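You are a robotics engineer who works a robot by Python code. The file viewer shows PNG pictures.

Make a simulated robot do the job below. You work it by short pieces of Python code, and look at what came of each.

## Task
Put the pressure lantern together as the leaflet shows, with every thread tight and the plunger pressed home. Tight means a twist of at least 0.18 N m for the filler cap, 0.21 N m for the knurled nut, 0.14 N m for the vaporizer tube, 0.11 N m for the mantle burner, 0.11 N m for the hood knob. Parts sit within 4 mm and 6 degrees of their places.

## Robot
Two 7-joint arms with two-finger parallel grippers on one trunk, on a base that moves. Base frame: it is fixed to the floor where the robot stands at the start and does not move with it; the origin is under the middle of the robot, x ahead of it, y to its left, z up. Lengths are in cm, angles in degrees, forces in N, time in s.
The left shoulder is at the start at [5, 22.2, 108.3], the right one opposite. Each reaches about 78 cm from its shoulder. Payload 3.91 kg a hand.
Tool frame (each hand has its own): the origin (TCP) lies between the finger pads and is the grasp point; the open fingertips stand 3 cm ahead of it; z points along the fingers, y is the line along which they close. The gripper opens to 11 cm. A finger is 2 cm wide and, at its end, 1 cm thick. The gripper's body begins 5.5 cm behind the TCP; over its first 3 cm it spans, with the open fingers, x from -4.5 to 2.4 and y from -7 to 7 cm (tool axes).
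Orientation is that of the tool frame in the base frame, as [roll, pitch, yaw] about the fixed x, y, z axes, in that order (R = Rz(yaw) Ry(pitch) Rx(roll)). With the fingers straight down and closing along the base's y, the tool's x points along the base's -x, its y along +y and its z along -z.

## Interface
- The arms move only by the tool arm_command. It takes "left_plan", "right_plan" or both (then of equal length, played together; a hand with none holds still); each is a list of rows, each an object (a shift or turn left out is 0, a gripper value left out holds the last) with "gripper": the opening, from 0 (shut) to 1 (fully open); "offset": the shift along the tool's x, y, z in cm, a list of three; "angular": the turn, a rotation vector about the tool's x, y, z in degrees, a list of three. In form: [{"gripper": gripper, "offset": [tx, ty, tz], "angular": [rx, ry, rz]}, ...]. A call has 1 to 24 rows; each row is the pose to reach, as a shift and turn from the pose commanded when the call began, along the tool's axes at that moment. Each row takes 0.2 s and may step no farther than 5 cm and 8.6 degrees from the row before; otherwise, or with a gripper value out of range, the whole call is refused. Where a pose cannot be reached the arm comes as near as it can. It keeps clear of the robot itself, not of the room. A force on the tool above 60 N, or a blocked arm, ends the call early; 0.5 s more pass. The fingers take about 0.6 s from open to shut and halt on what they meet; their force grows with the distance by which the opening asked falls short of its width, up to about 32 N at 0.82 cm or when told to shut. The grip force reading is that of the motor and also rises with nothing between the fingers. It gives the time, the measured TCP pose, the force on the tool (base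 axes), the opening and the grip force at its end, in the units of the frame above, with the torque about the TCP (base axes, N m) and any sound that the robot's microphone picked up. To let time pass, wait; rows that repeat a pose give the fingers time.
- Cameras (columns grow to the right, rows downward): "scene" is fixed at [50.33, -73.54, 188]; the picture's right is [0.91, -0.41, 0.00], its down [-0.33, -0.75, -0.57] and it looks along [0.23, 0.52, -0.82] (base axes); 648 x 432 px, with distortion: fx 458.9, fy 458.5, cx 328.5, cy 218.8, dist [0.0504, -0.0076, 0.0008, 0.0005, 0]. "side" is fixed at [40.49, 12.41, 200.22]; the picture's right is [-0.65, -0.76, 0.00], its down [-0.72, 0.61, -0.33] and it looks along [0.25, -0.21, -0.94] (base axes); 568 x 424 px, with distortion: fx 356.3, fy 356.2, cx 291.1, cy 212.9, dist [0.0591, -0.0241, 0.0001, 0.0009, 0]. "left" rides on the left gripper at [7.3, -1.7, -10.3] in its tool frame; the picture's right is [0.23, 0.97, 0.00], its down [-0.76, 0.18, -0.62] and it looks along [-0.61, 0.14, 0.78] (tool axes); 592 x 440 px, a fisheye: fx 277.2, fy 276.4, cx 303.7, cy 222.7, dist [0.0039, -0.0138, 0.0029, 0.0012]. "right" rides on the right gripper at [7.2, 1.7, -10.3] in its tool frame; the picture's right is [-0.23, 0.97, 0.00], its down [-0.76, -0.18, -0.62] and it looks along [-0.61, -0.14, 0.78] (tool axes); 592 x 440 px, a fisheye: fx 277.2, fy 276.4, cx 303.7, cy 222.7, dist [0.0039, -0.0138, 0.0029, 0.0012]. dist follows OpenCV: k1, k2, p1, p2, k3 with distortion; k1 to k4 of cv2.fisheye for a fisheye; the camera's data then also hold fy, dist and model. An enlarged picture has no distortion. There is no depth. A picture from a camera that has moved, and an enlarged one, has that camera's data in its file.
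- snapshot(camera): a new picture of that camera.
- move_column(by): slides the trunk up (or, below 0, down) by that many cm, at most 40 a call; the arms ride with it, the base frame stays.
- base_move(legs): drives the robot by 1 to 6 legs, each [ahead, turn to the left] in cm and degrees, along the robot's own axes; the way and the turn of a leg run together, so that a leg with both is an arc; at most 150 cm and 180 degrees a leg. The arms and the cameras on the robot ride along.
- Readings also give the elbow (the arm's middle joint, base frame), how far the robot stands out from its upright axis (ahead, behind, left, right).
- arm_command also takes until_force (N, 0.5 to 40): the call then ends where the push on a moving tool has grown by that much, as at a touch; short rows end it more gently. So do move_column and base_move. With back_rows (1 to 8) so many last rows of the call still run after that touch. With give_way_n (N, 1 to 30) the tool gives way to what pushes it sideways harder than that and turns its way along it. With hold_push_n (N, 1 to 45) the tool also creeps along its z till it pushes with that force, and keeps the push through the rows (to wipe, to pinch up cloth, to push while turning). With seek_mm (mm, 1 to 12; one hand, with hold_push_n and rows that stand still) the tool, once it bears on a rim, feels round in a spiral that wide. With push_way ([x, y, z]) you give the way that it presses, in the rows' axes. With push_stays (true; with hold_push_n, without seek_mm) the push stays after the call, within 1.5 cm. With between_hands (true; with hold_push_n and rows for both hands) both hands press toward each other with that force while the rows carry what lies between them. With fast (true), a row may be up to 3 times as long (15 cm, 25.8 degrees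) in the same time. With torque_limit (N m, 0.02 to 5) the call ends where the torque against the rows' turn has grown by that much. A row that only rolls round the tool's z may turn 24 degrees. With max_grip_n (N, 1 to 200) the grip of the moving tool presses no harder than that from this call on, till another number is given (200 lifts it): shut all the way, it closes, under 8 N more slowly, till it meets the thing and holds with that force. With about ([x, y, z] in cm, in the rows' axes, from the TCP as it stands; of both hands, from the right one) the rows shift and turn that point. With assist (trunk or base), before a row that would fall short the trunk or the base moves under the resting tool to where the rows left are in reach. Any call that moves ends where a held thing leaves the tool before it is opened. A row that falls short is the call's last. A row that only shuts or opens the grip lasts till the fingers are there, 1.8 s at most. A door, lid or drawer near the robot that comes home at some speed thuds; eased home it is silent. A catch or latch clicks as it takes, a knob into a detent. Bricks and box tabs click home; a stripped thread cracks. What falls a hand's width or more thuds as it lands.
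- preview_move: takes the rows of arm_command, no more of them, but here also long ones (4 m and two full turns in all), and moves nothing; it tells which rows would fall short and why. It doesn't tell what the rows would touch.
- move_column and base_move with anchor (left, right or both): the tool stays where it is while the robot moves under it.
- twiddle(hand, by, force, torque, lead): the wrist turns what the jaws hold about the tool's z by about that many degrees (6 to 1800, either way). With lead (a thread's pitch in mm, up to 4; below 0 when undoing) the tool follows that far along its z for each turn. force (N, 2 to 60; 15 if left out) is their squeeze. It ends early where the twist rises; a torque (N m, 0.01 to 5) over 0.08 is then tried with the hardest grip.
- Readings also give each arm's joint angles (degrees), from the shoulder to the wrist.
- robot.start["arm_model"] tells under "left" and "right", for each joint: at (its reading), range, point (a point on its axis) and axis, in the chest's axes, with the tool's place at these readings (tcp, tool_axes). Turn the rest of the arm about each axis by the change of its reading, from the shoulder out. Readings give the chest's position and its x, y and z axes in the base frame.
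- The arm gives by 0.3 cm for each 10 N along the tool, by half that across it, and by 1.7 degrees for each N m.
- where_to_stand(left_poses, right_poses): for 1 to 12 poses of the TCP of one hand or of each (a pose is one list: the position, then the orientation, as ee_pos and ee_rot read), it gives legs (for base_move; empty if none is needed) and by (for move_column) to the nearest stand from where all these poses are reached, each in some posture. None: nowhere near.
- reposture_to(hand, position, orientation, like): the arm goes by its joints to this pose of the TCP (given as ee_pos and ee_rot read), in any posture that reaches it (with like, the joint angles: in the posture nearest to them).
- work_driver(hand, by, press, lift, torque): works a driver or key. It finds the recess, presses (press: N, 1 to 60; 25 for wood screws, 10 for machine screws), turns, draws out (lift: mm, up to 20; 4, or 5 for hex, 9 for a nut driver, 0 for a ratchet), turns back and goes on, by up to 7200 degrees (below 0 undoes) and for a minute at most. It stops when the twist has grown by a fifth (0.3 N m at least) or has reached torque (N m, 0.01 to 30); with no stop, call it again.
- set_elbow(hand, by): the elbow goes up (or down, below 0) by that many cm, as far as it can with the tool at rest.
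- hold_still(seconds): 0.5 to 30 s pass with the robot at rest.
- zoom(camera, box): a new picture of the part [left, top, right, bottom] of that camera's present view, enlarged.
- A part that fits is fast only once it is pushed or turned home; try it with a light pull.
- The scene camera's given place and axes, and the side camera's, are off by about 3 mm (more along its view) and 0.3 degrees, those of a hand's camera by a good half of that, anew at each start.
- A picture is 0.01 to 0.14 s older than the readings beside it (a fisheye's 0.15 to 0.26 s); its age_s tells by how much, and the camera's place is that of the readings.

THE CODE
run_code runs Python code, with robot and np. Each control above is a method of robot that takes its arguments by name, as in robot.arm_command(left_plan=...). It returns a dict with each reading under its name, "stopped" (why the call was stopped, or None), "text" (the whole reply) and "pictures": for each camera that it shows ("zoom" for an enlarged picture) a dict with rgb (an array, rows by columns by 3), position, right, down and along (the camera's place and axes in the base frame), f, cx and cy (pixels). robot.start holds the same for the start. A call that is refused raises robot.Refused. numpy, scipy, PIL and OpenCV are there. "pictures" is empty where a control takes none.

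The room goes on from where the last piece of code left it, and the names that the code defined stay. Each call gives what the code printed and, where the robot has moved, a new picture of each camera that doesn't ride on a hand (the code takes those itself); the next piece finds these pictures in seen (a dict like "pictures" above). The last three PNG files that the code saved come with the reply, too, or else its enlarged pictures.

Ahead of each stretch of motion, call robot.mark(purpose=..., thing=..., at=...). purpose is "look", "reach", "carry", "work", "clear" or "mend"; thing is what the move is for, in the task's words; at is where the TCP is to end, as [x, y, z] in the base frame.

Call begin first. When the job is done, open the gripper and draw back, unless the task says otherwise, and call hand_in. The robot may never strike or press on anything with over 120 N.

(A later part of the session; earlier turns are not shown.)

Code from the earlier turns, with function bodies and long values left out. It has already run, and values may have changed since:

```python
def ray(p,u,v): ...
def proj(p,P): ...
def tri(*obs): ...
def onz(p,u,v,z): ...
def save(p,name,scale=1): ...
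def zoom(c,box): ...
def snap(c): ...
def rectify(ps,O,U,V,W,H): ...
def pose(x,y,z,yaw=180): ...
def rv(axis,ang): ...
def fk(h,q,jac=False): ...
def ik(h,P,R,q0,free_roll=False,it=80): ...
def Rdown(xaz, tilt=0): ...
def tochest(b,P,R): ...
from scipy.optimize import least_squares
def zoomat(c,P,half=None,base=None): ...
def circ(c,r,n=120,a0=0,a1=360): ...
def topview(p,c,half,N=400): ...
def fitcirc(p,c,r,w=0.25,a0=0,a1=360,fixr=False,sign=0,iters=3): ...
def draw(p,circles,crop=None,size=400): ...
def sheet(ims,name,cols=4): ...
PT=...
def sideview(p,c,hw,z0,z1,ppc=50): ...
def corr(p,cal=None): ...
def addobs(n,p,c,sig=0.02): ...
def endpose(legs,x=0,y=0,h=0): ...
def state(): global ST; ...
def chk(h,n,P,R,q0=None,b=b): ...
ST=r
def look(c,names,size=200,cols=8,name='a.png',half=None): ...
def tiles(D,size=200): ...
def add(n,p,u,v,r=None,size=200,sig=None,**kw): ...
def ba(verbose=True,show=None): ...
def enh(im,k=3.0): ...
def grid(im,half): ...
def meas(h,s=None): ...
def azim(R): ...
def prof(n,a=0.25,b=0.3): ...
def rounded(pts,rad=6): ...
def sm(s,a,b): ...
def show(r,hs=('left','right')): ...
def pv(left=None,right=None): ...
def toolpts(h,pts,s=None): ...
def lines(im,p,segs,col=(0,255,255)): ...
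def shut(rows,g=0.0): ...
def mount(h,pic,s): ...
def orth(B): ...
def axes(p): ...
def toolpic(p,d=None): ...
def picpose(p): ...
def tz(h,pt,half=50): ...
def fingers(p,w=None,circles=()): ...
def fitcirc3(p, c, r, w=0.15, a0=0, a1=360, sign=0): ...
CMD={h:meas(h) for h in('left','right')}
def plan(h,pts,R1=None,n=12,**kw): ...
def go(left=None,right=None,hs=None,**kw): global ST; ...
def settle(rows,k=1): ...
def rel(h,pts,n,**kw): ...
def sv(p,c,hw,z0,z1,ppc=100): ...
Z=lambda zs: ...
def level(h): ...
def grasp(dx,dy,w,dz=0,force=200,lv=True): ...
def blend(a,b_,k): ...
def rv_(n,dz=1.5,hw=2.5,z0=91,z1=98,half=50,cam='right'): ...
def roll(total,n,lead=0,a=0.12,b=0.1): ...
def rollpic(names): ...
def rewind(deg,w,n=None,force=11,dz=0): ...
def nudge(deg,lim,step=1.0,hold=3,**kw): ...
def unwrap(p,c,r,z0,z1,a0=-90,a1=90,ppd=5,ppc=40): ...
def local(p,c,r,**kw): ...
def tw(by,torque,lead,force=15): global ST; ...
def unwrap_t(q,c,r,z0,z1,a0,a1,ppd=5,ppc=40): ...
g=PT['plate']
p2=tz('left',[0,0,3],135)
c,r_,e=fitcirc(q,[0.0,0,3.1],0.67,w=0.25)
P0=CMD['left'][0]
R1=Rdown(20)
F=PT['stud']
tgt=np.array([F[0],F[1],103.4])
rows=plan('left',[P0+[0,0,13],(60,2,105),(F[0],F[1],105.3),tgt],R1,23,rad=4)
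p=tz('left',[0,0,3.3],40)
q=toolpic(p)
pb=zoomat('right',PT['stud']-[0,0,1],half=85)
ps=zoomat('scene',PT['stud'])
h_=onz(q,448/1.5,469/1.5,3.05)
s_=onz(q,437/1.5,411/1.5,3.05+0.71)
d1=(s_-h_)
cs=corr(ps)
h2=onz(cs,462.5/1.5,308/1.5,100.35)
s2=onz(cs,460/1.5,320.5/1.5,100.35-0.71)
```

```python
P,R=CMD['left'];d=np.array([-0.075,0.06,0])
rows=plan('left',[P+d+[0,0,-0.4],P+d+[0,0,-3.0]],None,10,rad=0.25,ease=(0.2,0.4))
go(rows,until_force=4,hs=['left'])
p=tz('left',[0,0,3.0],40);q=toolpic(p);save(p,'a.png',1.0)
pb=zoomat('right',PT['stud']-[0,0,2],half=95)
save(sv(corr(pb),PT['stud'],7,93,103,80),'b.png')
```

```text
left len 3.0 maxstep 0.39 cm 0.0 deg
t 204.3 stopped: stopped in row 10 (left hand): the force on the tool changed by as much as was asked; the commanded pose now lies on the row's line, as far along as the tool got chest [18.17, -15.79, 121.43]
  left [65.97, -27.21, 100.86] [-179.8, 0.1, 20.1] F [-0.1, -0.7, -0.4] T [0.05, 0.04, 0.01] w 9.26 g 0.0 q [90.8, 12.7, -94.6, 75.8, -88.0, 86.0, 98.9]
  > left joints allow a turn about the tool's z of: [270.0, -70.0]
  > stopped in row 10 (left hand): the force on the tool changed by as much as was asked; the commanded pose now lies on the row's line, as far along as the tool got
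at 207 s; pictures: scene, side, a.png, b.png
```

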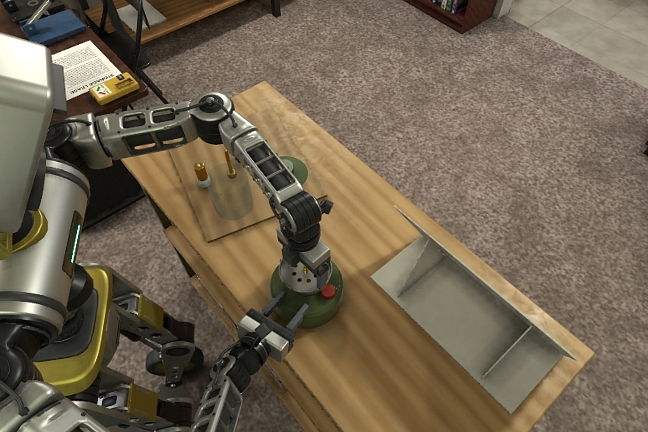

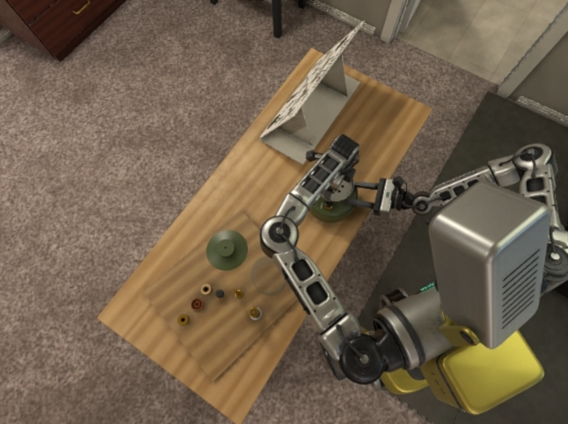

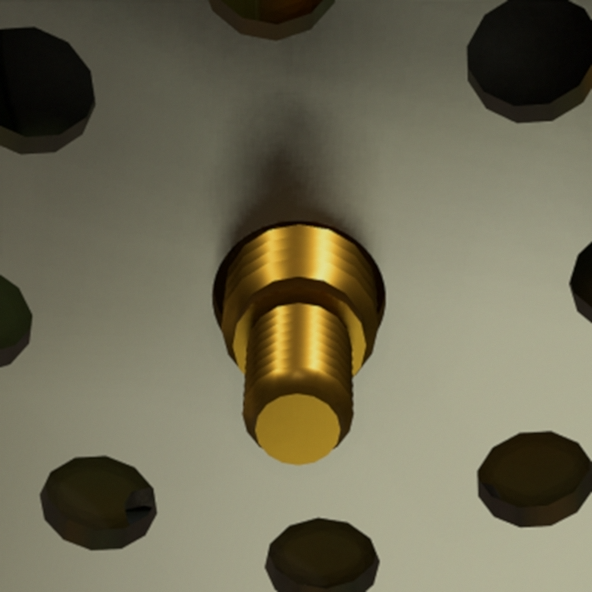

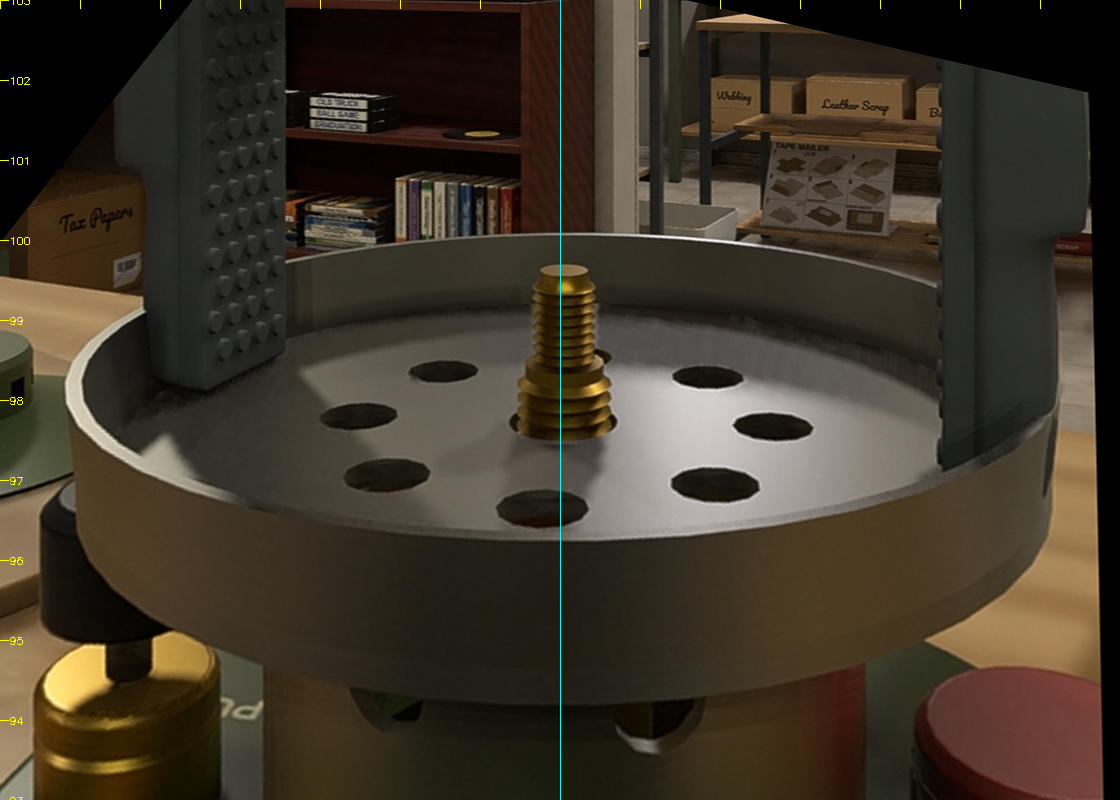

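```python
CMD['left']=(meas('left')[0]+[0.1,0,0],Rdown(20));P0=CMD['left'][0]
robot.mark(purpose='clear',thing='plate',at=(P0+[0,0,5]).tolist())
go([{'gripper':8.0/11}],hs=['left'])
g=PT['nut'];tgt=np.array([g[0],g[1],g[2]-0.95+3])
robot.mark(purpose='reach',thing='knurled nut',at=tgt.tolist())
rows=plan('left',[P0+[0,0,5],(67.5,12,104),(g[0],g[1],101),tgt],Rdown(80),23,turn=60,rspan=(0.08,0.8),grip=4.8,gspan=(0.0,0.4),rad=4)
for P,R in plan.poses: print(P.round(1),end='')
go(settle(rows),hs=['left'])
p=tz('left',[0,0,2.5],60);q=toolpic(p)
c,r_,e=fitcirc(q,[0,0,2.05],0.65,w=0.25);print('hole',c,r_,e)
c2,r2,e=fitcirc(q,c,1.6,w=0.1);print('outer',c2,r2,e)
save(fingers(p,None,[(c,r_),(c2,r2)]),'a.png',1.3)
ps=zoomat('scene',g);save(ps,'b.png',1.3)
pb=zoomat('right',PT['stud']-[0,0,2],half=95)
save(sv(corr(pb),PT['stud'],7,93,103,80),'c.png')
```

```text
t 208.9 stopped: None chest [18.16, -15.79, 121.43]
  left [65.94, -27.24, 100.85] [-179.9, 0.0, 20.1] F [-0.5, 0.1, 0.1] T [-0.04, -0.04, -0.01] w 7.93 g 0.1 q [90.8, 12.7, -94.6, 76.0, -88.1, 85.9, 99.1]
  > left joints allow a turn about the tool's z of: [270.0, -70.0]
  meas-cmd left [-0.13 -0.03 -0.01] [0.09 0.03 0.1 ]
left len 75.2 maxstep 4.13 cm 5.5 deg
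[ 66.  -27.2 101.4][ 66.  -27.2 103. ][ 66.1 -25.9 105.1][ 66.2 -22.8 105.6][ 66.4 -19.  105.5][ 66.5 -14.9 105.3][ 66.7 -10.8 105.1][ 66.8  -6.6 104.9][ 67.   -2.5 104.7][ 67.1   1.6 104.5][ 67.3   5.7 104.3][ 67.4   9.8 104.1][ 67.3  13.9 103.7][ 67.   18.  103.2][ 66.7  22.1 102.6][ 66.4  26.2 102. ][ 66.1  30.2 101.5][65.8 33.2 99.4][65.8 33.7 96. ][65.8 33.7 93.1][65.8 33.7 91. ][65.8 33.7 89.7][65.8 33.7 89.2]t 214.0 stopped: None chest [18.15, -15.77, 121.27]
  left [65.79, 33.8, 89.09] [-179.9, 0.0, 80.0] F [0.6, 0.2, -1.0] T [0.0, 0.0, 0.03] w 4.78 g 0.1 q [76.7, 88.3, -103.0, 74.7, -83.0, 64.7, 80.8]
  > left joints allow a turn about the tool's z of: [250.0, -90.0]
  meas-cmd left [ 0.02  0.09 -0.11] [0.02 0.1  0.  ]
hole [0.06333893 0.06995534 2.05      ] 0.6572753032520976 0.000803708196133964
outer [0.06584236 0.06973233 2.05      ] 1.602029205793239 0.002674167432943079
at 214 s; pictures: scene, side, a.png, b.png, c.png
```

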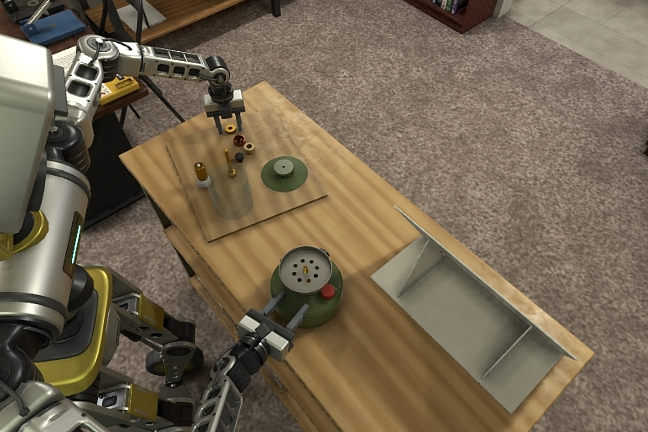

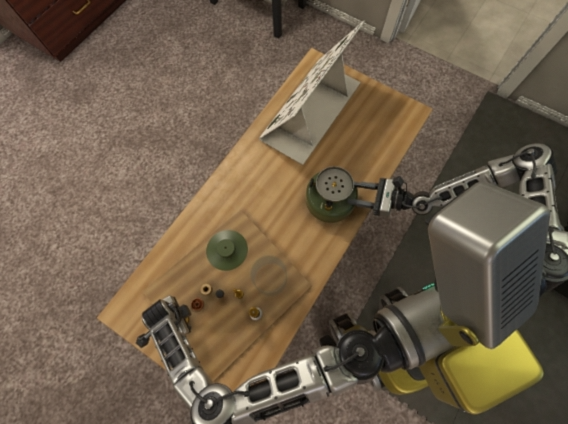

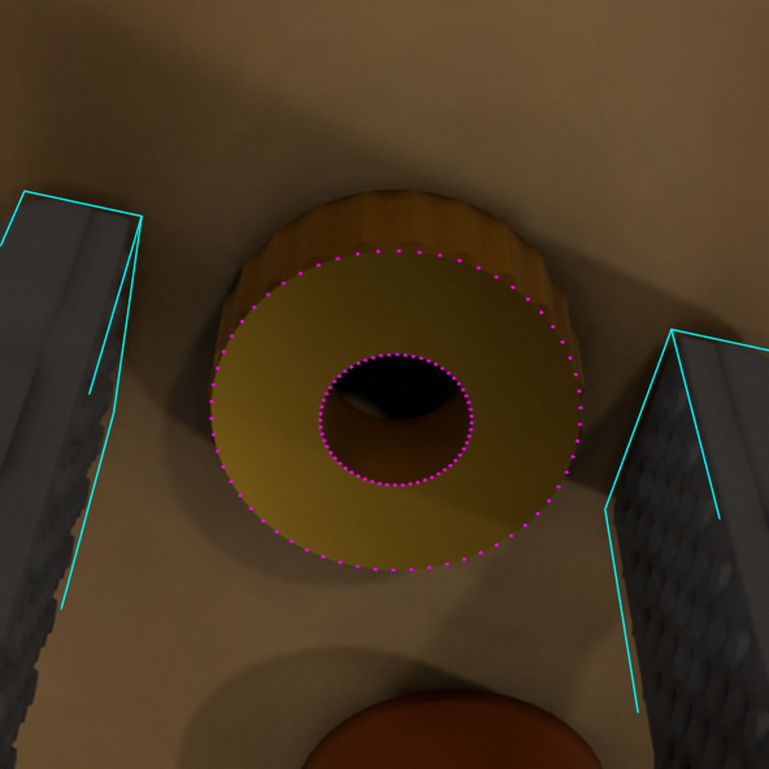

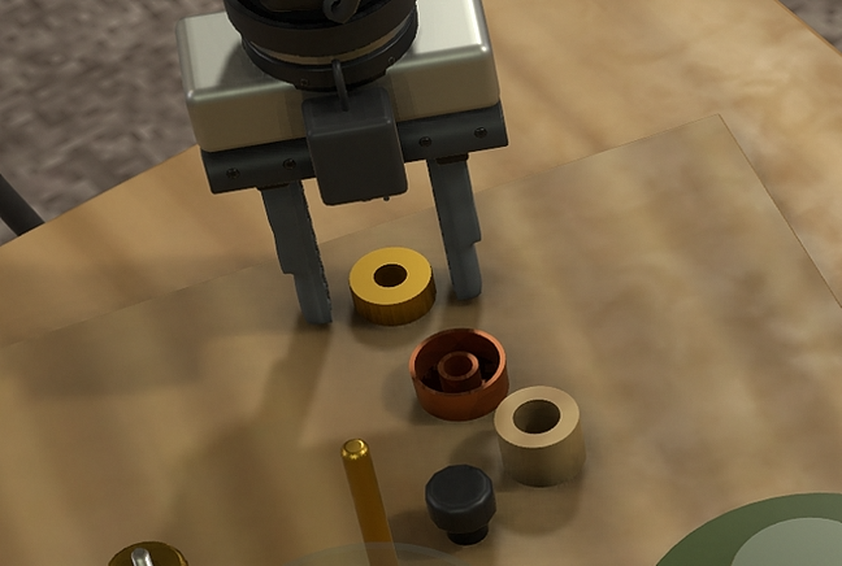

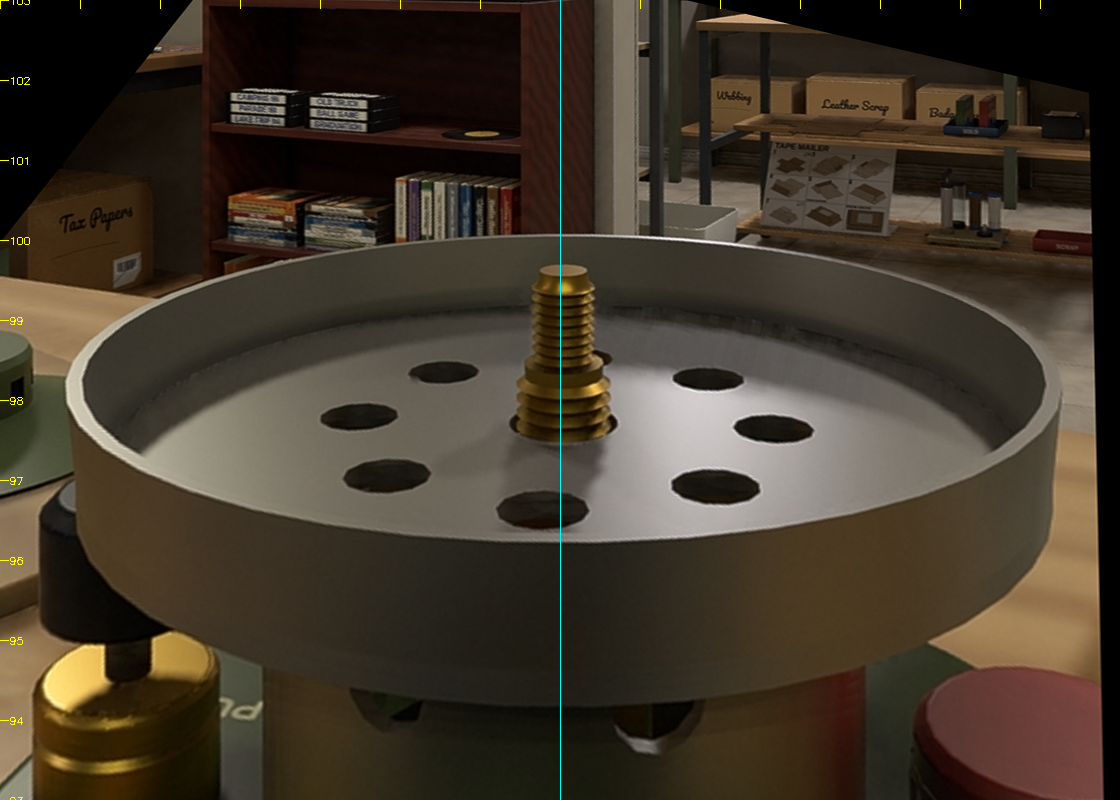

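```python
grasp(0.06,0.06,4.0,force=200,lv=False)
F=PT['stud'];P0=CMD['left'][0];R1=Rdown(74);tgt=np.array([F[0],F[1],103.3])
robot.mark(purpose='carry',thing='knurled nut',at=[float(F[0]),float(F[1]),101.4])
rows=plan('left',[P0+[0,0,9],(68.5,10,103.5),(F[0],F[1],105.5),tgt],R1,23,turn=-6,rad=4)
for P,R in plan.poses: print(P.round(1),end='')
go(settle(rows))
p=tz('left',[0,0,3.3],70);q=toolpic(p)
c,r_,e=fitcirc(q,[0,0,2.05],0.65,w=0.15);print('hole',c,r_,e)
save(fingers(p,None,[(c,r_)]),'a.png',1.5)
pb=zoomat('right',PT['stud'],half=60);ps=zoomat('scene',PT['stud'])
sheet([sv(corr(pb),PT['stud'],3,96,103),sv(corr(ps),PT['stud'],3,95,102)],'b.png',2)
```

```text
t 215.4 stopped: None chest [18.15, -15.77, 121.27]
  left [65.85, 33.78, 89.3] [-180.0, 0.0, 80.0] F [0.0, -0.4, -0.6] T [0.02, 0.0, 0.01] w 3.06 g 32.3 q [76.7, 88.2, -102.9, 74.5, -82.9, 64.7, 80.6]
  > left joints allow a turn about the tool's z of: [250.0, -90.0]
  meas-cmd left [ 0.   -0.01  0.14] [-0.   -0.01 -0.  ]
left len 70.9 maxstep 3.89 cm 0.3 deg
[65.8 33.8 89.7][65.8 33.8 91.2][65.8 33.8 93.6][65.9 33.3 96.6][66.2 30.7 98.9][66.6 26.9 99.7][ 67.   23.2 100.6][ 67.5  19.4 101.4][ 67.9  15.6 102.3][ 68.2  11.8 103. ][ 68.3   8.  103.6][ 68.1   4.1 103.8][ 67.9   0.2 104. ][ 67.6  -3.6 104.2][ 67.3  -7.5 104.4][ 67.1 -11.4 104.7][ 66.8 -15.2 104.9][ 66.6 -18.8 105.1][ 66.4 -22.1 105.2][ 66.2 -24.8 105.3][ 66.1 -26.7 104.8][ 66.  -27.2 103.7][ 66.  -27.2 103.3]t 220.3 stopped: None chest [18.01, -15.71, 121.64]
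  left [65.9, -27.19, 103.4] [179.9, 0.1, 73.9] F [-0.3, -1.1, -0.7] T [0.01, -0.02, -0.01] w 3.06 g 32.5 q [89.7, 12.9, -88.3, 76.2, -90.6, 91.4, 153.0]
  right [59.38, -32.43, 94.31] [179.8, -75.9, 34.3] F [-0.8, -0.1, 10.2] T [0.3, -0.14, -0.03] w 5.01 g 0.1 q [77.0, 44.1, -123.0, 112.5, -56.7, -33.4, -49.5]
  > left joints allow a turn about the tool's z of: [320.0, -20.0]
  meas-cmd left [-0.14  0.03  0.1 ] [-0.12 -0.07 -0.1 ]
hole [-0.03988943 -0.00776293  2.05      ] 0.6579501541282228 0.0025587168921811674
at 220 s; pictures: scene, side, a.png, b.png
```

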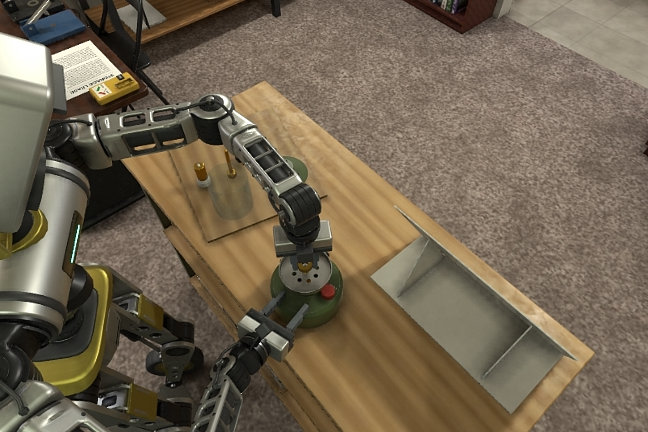

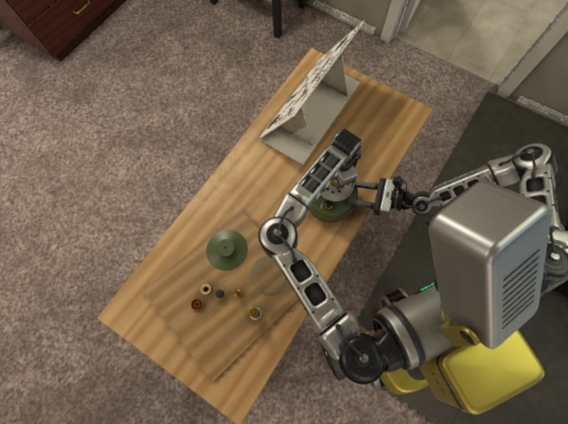

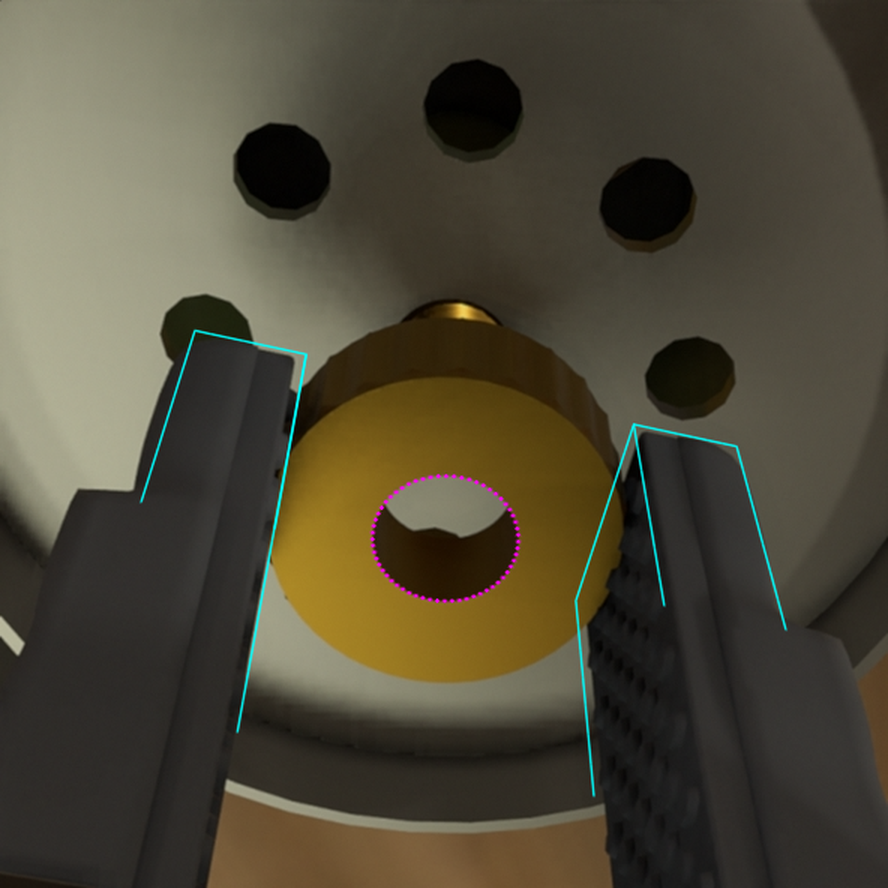

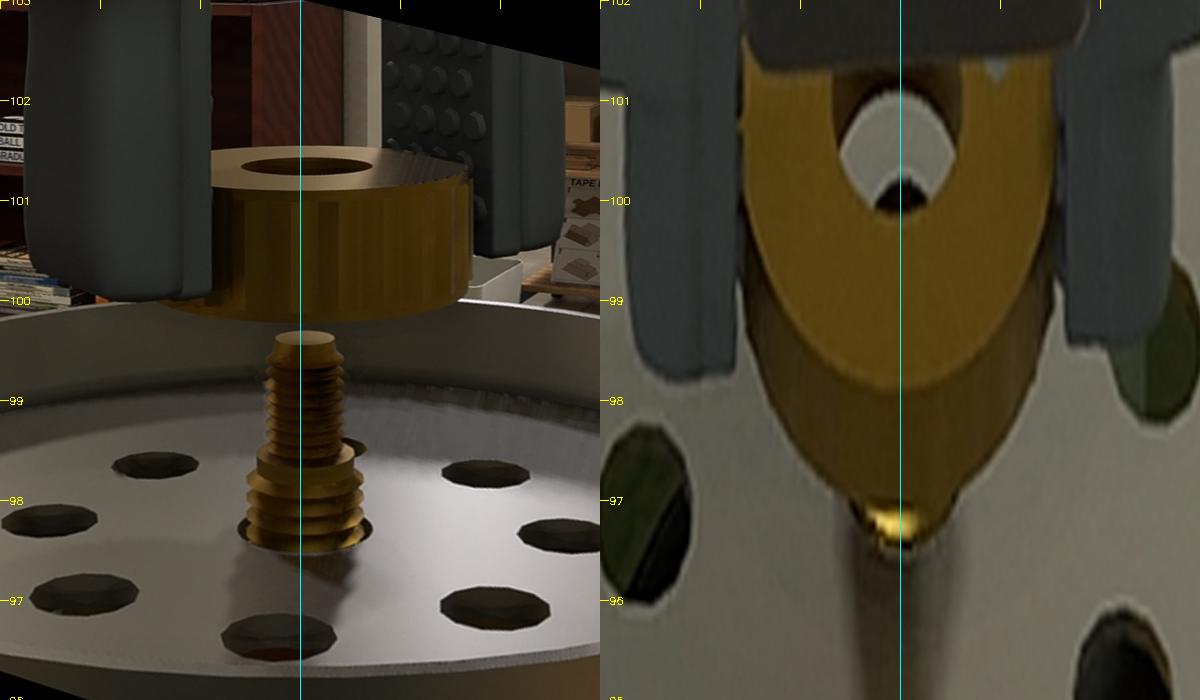

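```python
def holes(q,uvs,z,s=1.5):
    cs=[]
    for u,v in uvs:
        c,r_,e=fitcirc(q,onz(q,u/s,v/s,z),0.46,w=0.06,sign=1);cs.append(c[:2])
    cs=np.array(cs);o=least_squares(lambda x:np.hypot(*(cs-x[:2]).T)-x[2],[0,0,2.5]);return o.x.round(3),np.abs(o.fun).max().round(3)
print(holes(q,[(473,110),(282,171),(648,204),(690,377)],5.72))
q0=toolpic(p2);print(holes(q0,[(468,401),(377,446),(569,434),(606,518),(354,533),(403,603),(569,594),(488,626)],3.05,1.6))
c,r_,e=fitcirc(q,[0,0,5.72],0.66,w=0.1,a0=-45,a1=60,fixr=True,sign=1);print(c,r_,e)
```

```text
(array([-0.006, -0.   ,  2.615]), np.float64(0.0))
(array([ 0.114, -0.031,  2.573]), np.float64(0.004))
[1.87901231e-02 1.78249602e-03 5.72000000e+00] 0.66 0.003059674273994657
at 220 s; pictures: none, as the robot has not moved
```

```python
rows=rel('left',[[0.03,0,0.4],[0.03,0,2.4]],10,rad=0.25,ease=(0.2,0.3))
go(rows,until_force=3,hs=['left'])
def rs(z0=96,z1=103,hw=3,dz=0,half=60): return sv(corr(zoomat('right',PT['stud']+[0,0,dz],half=half)),PT['stud'],hw,z0,z1)
save(rs(),'b.png')
```

```text
left len 2.4 maxstep 0.30 cm 0.0 deg
t 222.4 stopped: stopped in row 8 (left hand): the force on the tool changed by as much as was asked; the commanded pose now lies on the row's line, as far along as the tool got chest [17.99, -15.7, 121.64]
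  left [66.09, -27.17, 101.8] [-180.0, 0.1, 73.9] F [-1.6, 1.2, -0.2] T [0.03, 0.01, 0.0] w 3.06 g 31.8 q [88.3, 12.9, -89.2, 75.9, -91.7, 90.0, 152.7]
  > left joints allow a turn about the tool's z of: [320.0, -20.0]
  > stopped in row 8 (left hand): the force on the tool changed by as much as was asked; the commanded pose now lies on the row's line, as far along as the tool got
at 222 s; pictures: scene, side, b.png
```

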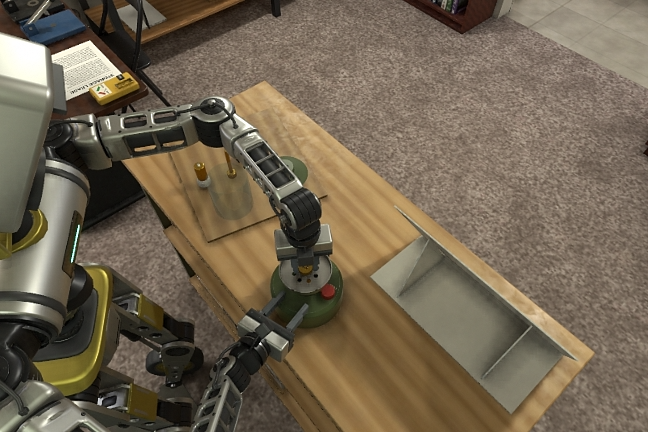

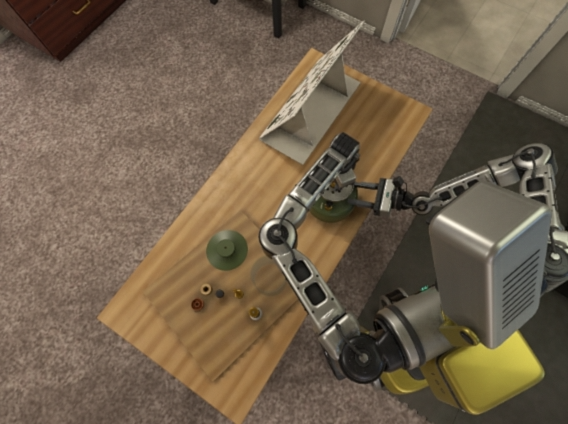

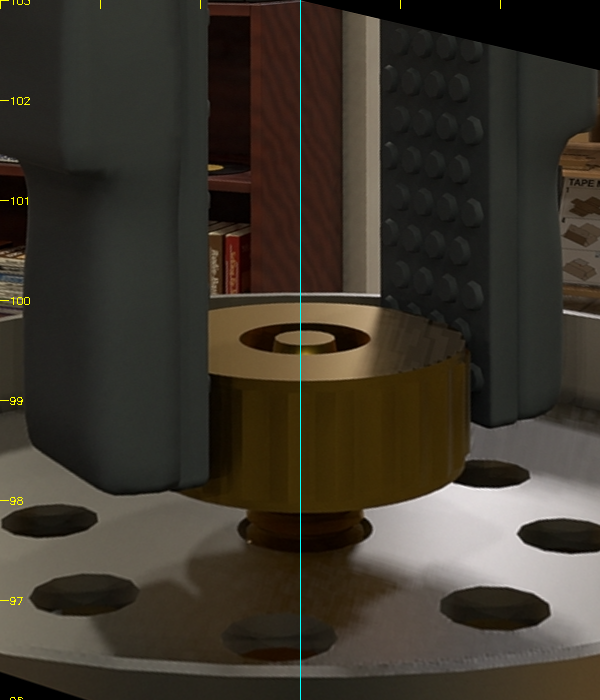

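```python
robot.mark(purpose='work',thing='knurled nut',at=[66.04,-27.2,101.0])
go(roll(312,18),hold_push_n=4,torque_limit=0.13,max_grip_n=14)
save(rs(),'b.png')
```

```text
t 226.4 stopped: None chest [17.98, -15.69, 121.64]
  left [66.02, -27.21, 101.53] [-179.8, 0.2, 121.9] F [-0.1, 0.5, 3.4] T [0.01, 0.03, 0.05] w 3.11 g 13.6 q [88.8, 13.0, -90.3, 76.0, -90.9, 89.0, -159.3]
  right [59.36, -32.42, 94.31] [179.8, -75.9, 34.3] F [0.3, -0.8, 9.2] T [0.3, -0.14, -0.03] w 5.01 g 0.1 q [77.0, 44.0, -123.0, 112.4, -56.7, -33.3, -49.5]
  > left joints allow a turn about the tool's z of: [10.0, -330.0]
at 226 s; pictures: scene, side, b.png
```

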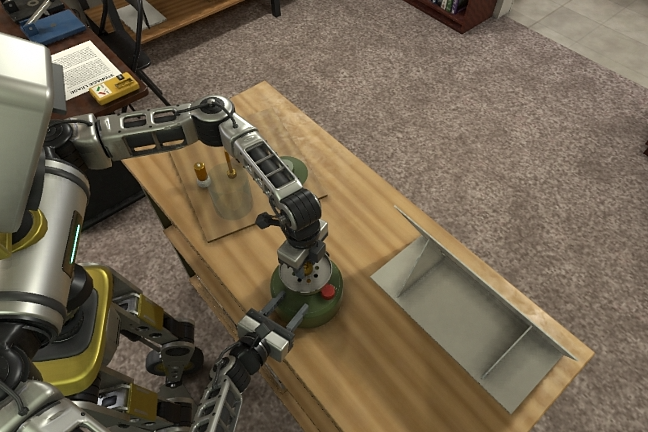

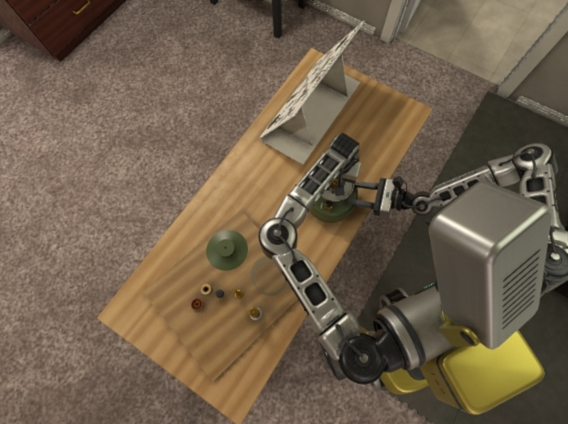

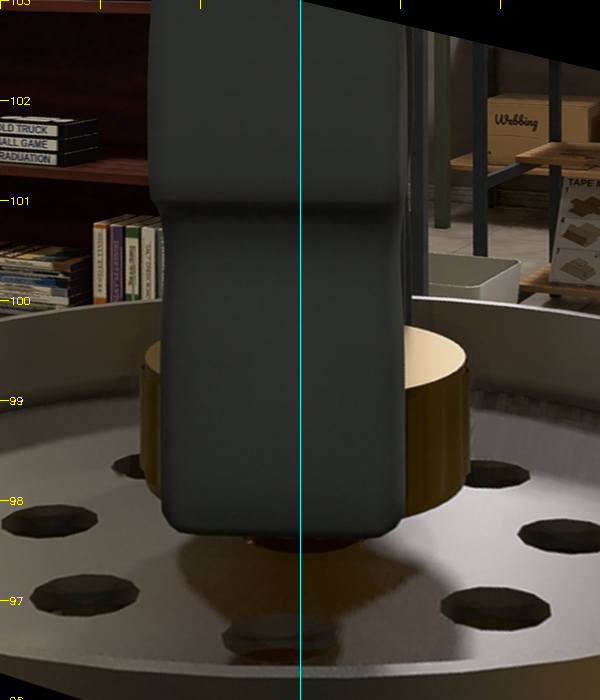

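```python
ims=[]
for i in range(2):
    rewind(320,3.2,n=16,force=14,dz=-0.17)
    ims.append(rs())
    go(roll(320,17),hold_push_n=3,torque_limit=0.13,max_grip_n=14,hs=['left'])
    if ST['stopped']: break
ims.append(rs())
sheet(ims,'b.png',3)
```

```text
t 232.2 stopped: None chest [18.09, -15.85, 121.77]
  left [66.02, -27.24, 101.53] [179.7, 0.1, 82.0] F [1.6, -0.4, 0.1] T [0.02, -0.02, 0.03] w 3.1 g 12.6 q [86.5, 13.0, -87.3, 76.3, -94.0, 90.9, 161.1]
  > left joints allow a turn about the tool's z of: [330.0, -10.0]
  meas-cmd left [-0.   -0.03 -0.17] [ 0.13 -0.35  0.1 ]
t 236.0 stopped: None chest [18.06, -15.84, 121.77]
  left [66.05, -27.1, 101.4] [179.8, 0.3, 121.9] F [1.5, 0.3, 3.7] T [0.02, 0.03, 0.02] w 3.09 g 12.0 q [88.4, 12.9, -90.4, 76.1, -91.6, 88.8, -159.1]
  > left joints allow a turn about the tool's z of: [10.0, -330.0]
t 241.2 stopped: None chest [18.05, -15.84, 121.77]
  left [66.04, -27.23, 101.49] [179.9, 0.1, 82.1] F [-0.6, 1.0, 1.7] T [0.01, 0.0, 0.0] w 3.13 g 12.1 q [85.0, 12.8, -85.2, 75.9, -95.6, 92.3, 160.7]
  > left joints allow a turn about the tool's z of: [330.0, -10.0]
  meas-cmd left [-0.01 -0.13 -0.08] [0.04 0.24 0.2 ]
t 245.0 stopped: None chest [18.04, -15.83, 121.77]
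  left [66.07, -27.08, 101.19] [179.8, 0.1, 122.0] F [0.4, 0.2, 1.7] T [0.0, 0.06, 0.01] w 3.16 g 11.9 q [87.9, 12.9, -90.0, 75.8, -91.9, 89.1, -159.2]
  > left joints allow a turn about the tool's z of: [10.0, -330.0]
at 245 s; pictures: scene, side, b.png
```

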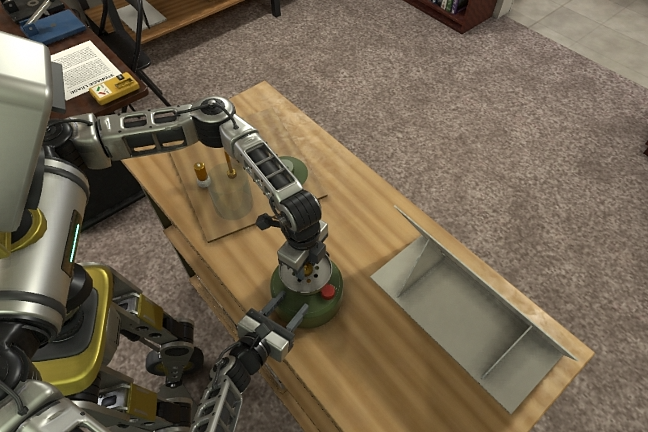

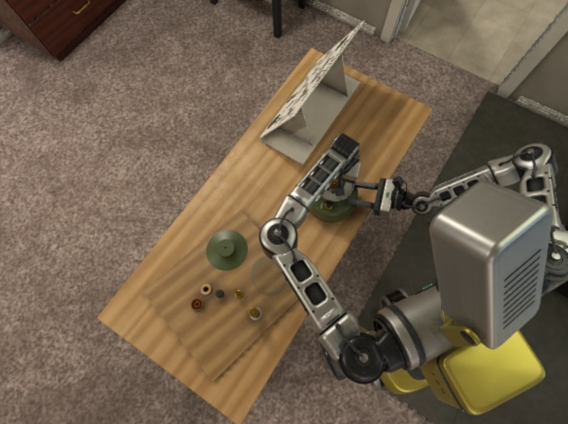

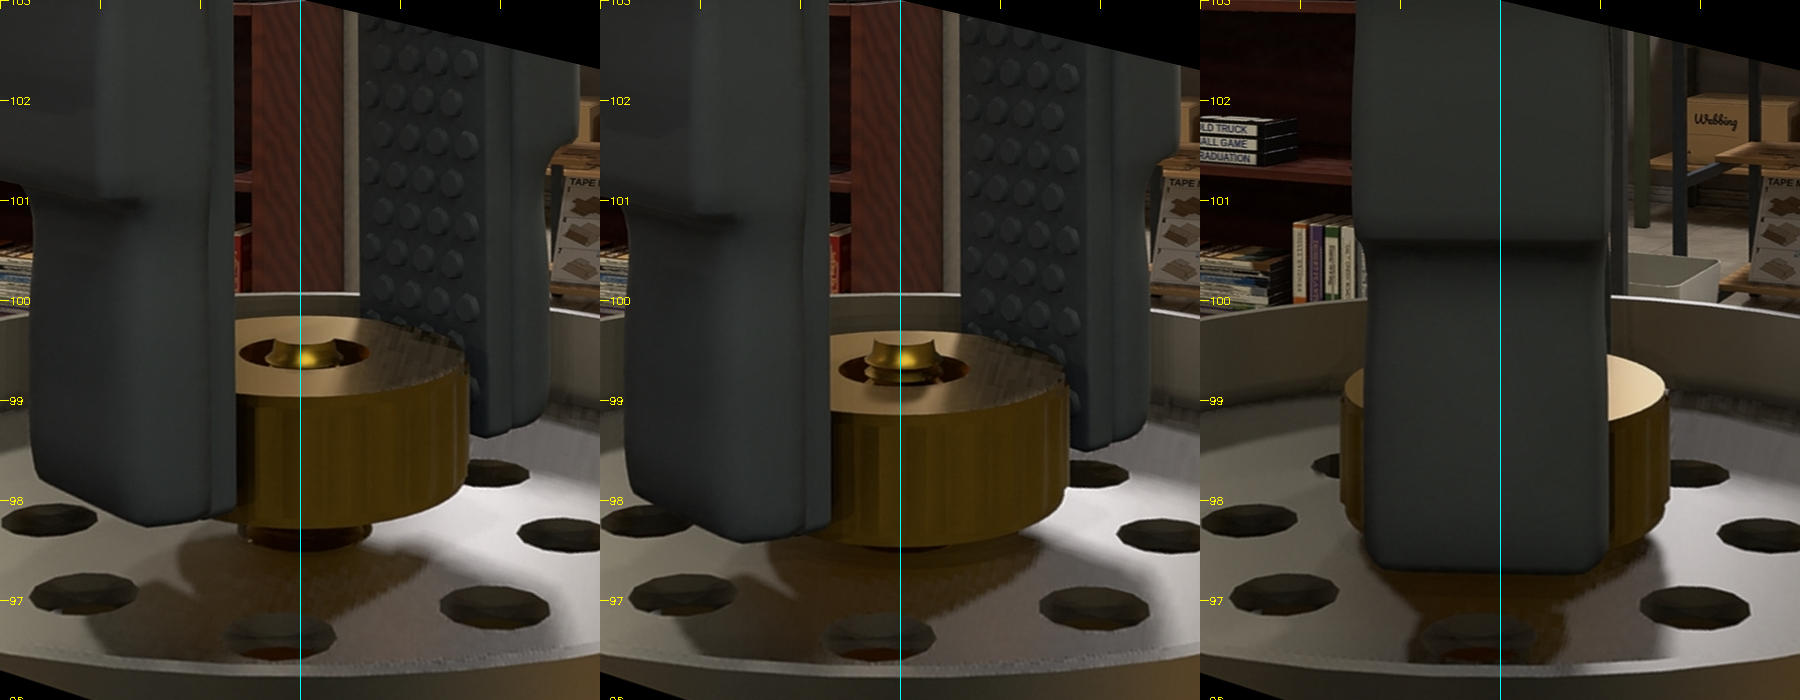

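```python
ims=[]
rewind(320,3.2,n=16,force=14,dz=-0.17);ims.append(rs())
go(roll(320,18),hold_push_n=3,torque_limit=0.13,max_grip_n=14,hs=['left'])
if not ST['stopped']:
    rewind(320,3.2,n=16,force=14,dz=-0.17);ims.append(rs())
sheet(ims,'b.png',2)
```

```text
t 250.0 stopped: None chest [18.04, -15.83, 121.77]
  left [66.21, -27.11, 101.3] [179.9, 0.1, 82.1] F [-1.8, 1.1, 1.3] T [-0.02, 0.08, -0.01] w 3.12 g 12.8 q [84.0, 12.7, -83.8, 75.9, -97.0, 93.2, 160.7]
  > left joints allow a turn about the tool's z of: [330.0, -10.0]
  meas-cmd left [ 0.14 -0.03 -0.06] [-0.13  0.14  0.1 ]
t 254.1 stopped: None chest [18.04, -15.83, 121.77]
  left [66.12, -27.02, 101.19] [-179.9, 0.0, 122.3] F [-1.2, 0.1, 1.4] T [-0.02, 0.01, 0.0] w 3.12 g 12.4 q [87.6, 12.9, -89.6, 75.8, -92.1, 89.2, -159.0]
  > left joints allow a turn about the tool's z of: [10.0, -330.0]
t 259.2 stopped: None chest [18.06, -15.83, 121.77]
  left [66.11, -27.06, 101.24] [-180.0, -0.1, 82.2] F [-1.4, 1.4, -0.3] T [-0.01, 0.01, -0.02] w 3.07 g 12.2 q [83.4, 12.3, -83.2, 75.6, -97.7, 93.8, 160.6]
  > left joints allow a turn about the tool's z of: [330.0, -10.0]
  meas-cmd left [-0.01 -0.04 -0.12] [ 0.15 -0.1  -0.1 ]
at 259 s; pictures: scene, side, b.png
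```

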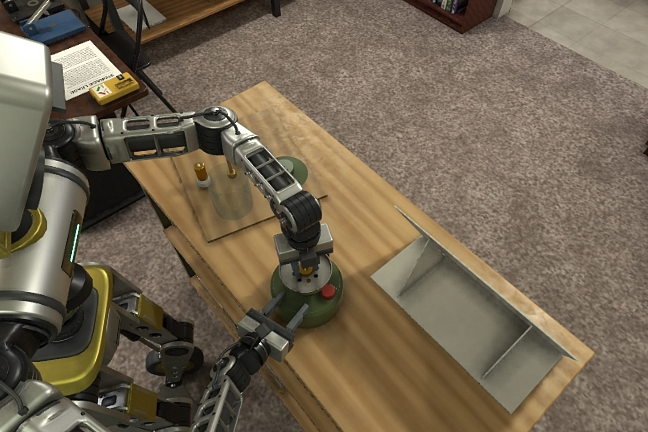

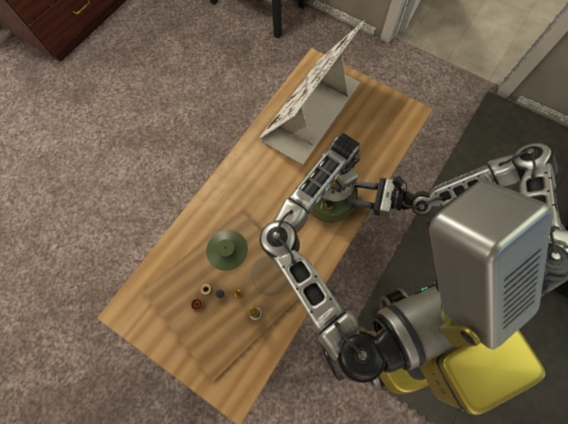

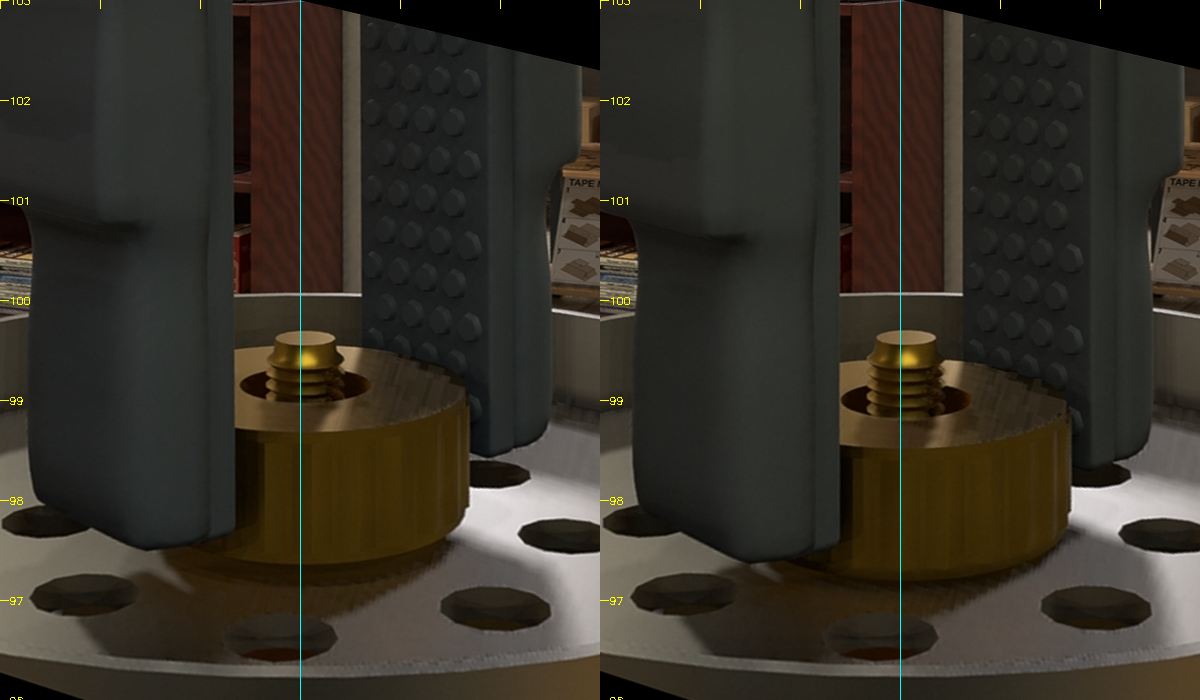

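```python
go(settle(roll(150,20,lead=0.175,a=0.1,b=0.15),2),torque_limit=0.12,hs=['left'])
save(rs(),'b.png')
```

```text
t 263.7 stopped: None chest [18.05, -15.83, 121.77]
  left [66.11, -27.02, 101.18] [-179.9, 0.1, -68.0] F [-1.5, 1.4, 0.7] T [0.0, 0.01, 0.0] w 3.06 g 11.4 q [85.9, 12.7, -87.0, 75.7, -94.4, 91.1, 10.7]
  > left joints allow a turn about the tool's z of: [180.0, -160.0]
  meas-cmd left [-0.01  0.01 -0.07] [ 0.17 -0.13 -0.29]
at 264 s; pictures: scene, side, b.png
```

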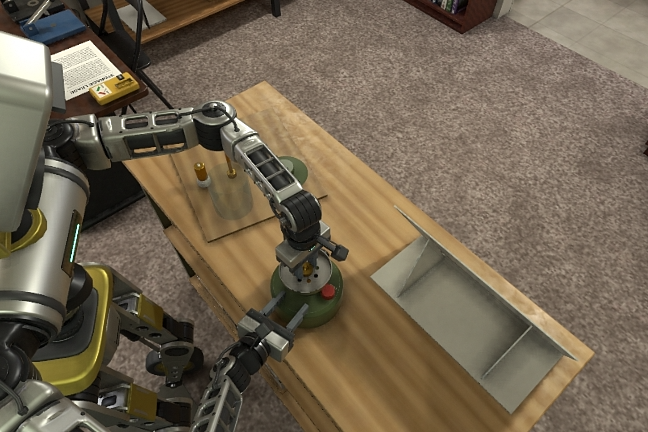

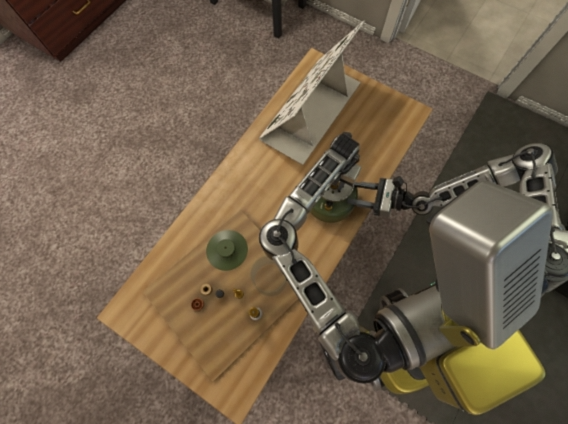

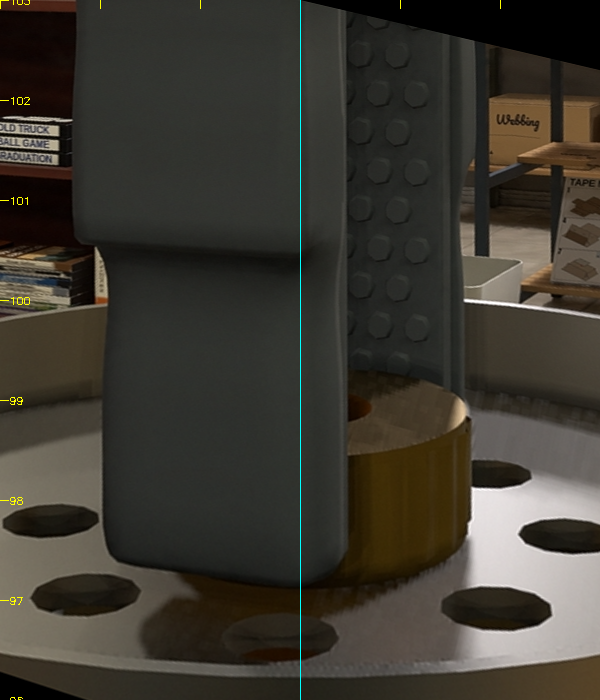

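```python
go(settle(roll(80,22,lead=0.175,a=0.03,b=0.03),2),torque_limit=0.12,hs=['left'])
save(rs(),'b.png')
```

```text
t 265.6 stopped: stopped in row 7 (left hand): the torque grew by the amount asked; the commanded pose is now the measured one chest [18.04, -15.82, 121.77]
  left [66.11, -27.0, 101.17] [-179.9, 0.2, -87.4] F [-1.9, 1.5, 0.9] T [0.03, 0.07, -0.14] w 3.06 g 12.2 q [86.1, 12.7, -87.4, 75.7, -94.1, 90.9, -8.8]
  > left joints allow a turn about the tool's z of: [160.0, -180.0]
  > stopped in row 7 (left hand): the torque grew by the amount asked; the commanded pose is now the measured one
at 266 s; pictures: scene, side, b.png
```

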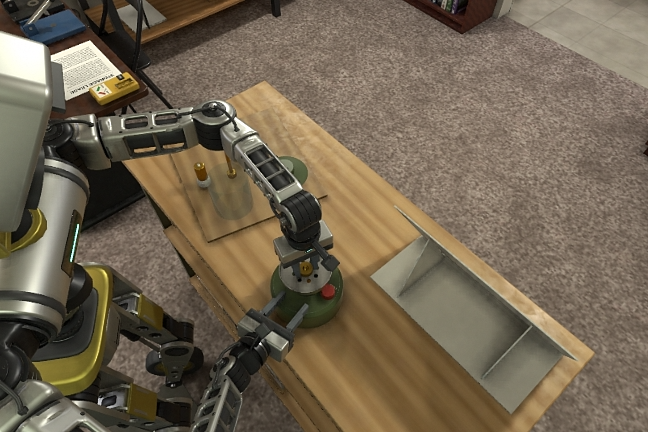

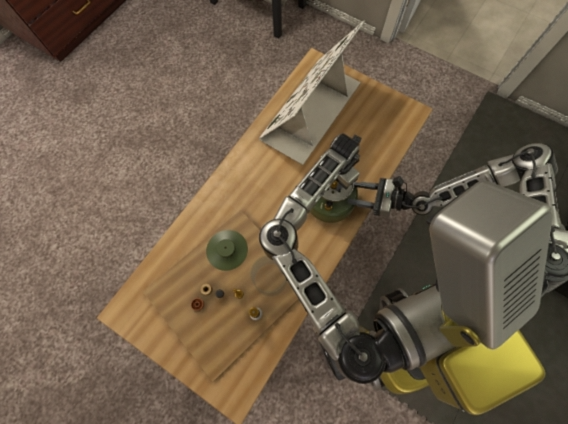

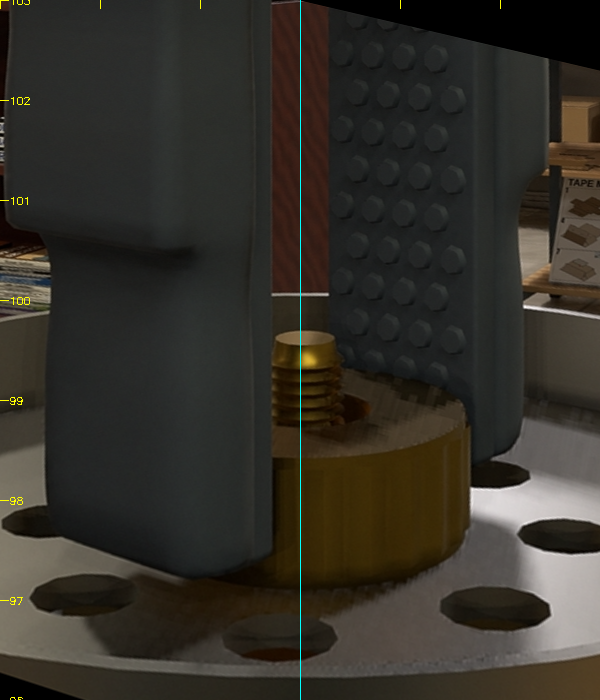

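```python
rows=[{'angular':[0,0,0.3],'gripper':0.0},{'angular':[0,0,0.3]},{'angular':[0,0,0.7]},{'angular':[0,0,1.1]},{'angular':[0,0,1.5]}]+[{'angular':[0,0,1.5]}]*3
go(rows,max_grip_n=200,hs=['left'])
```

```text
t 267.2 stopped: None chest [18.04, -15.83, 121.77]
  left [66.11, -27.0, 101.17] [-179.8, 0.1, -88.3] F [-1.2, 0.6, 1.1] T [0.02, 0.0, 0.17] w 3.0 g 31.1 q [86.1, 12.7, -87.4, 75.7, -94.1, 90.9, -9.6]
  > left joints allow a turn about the tool's z of: [160.0, -180.0]
  meas-cmd left [0. 0. 0.] [-0.1  -0.11  0.6 ]
at 267 s; pictures: scene, side
```

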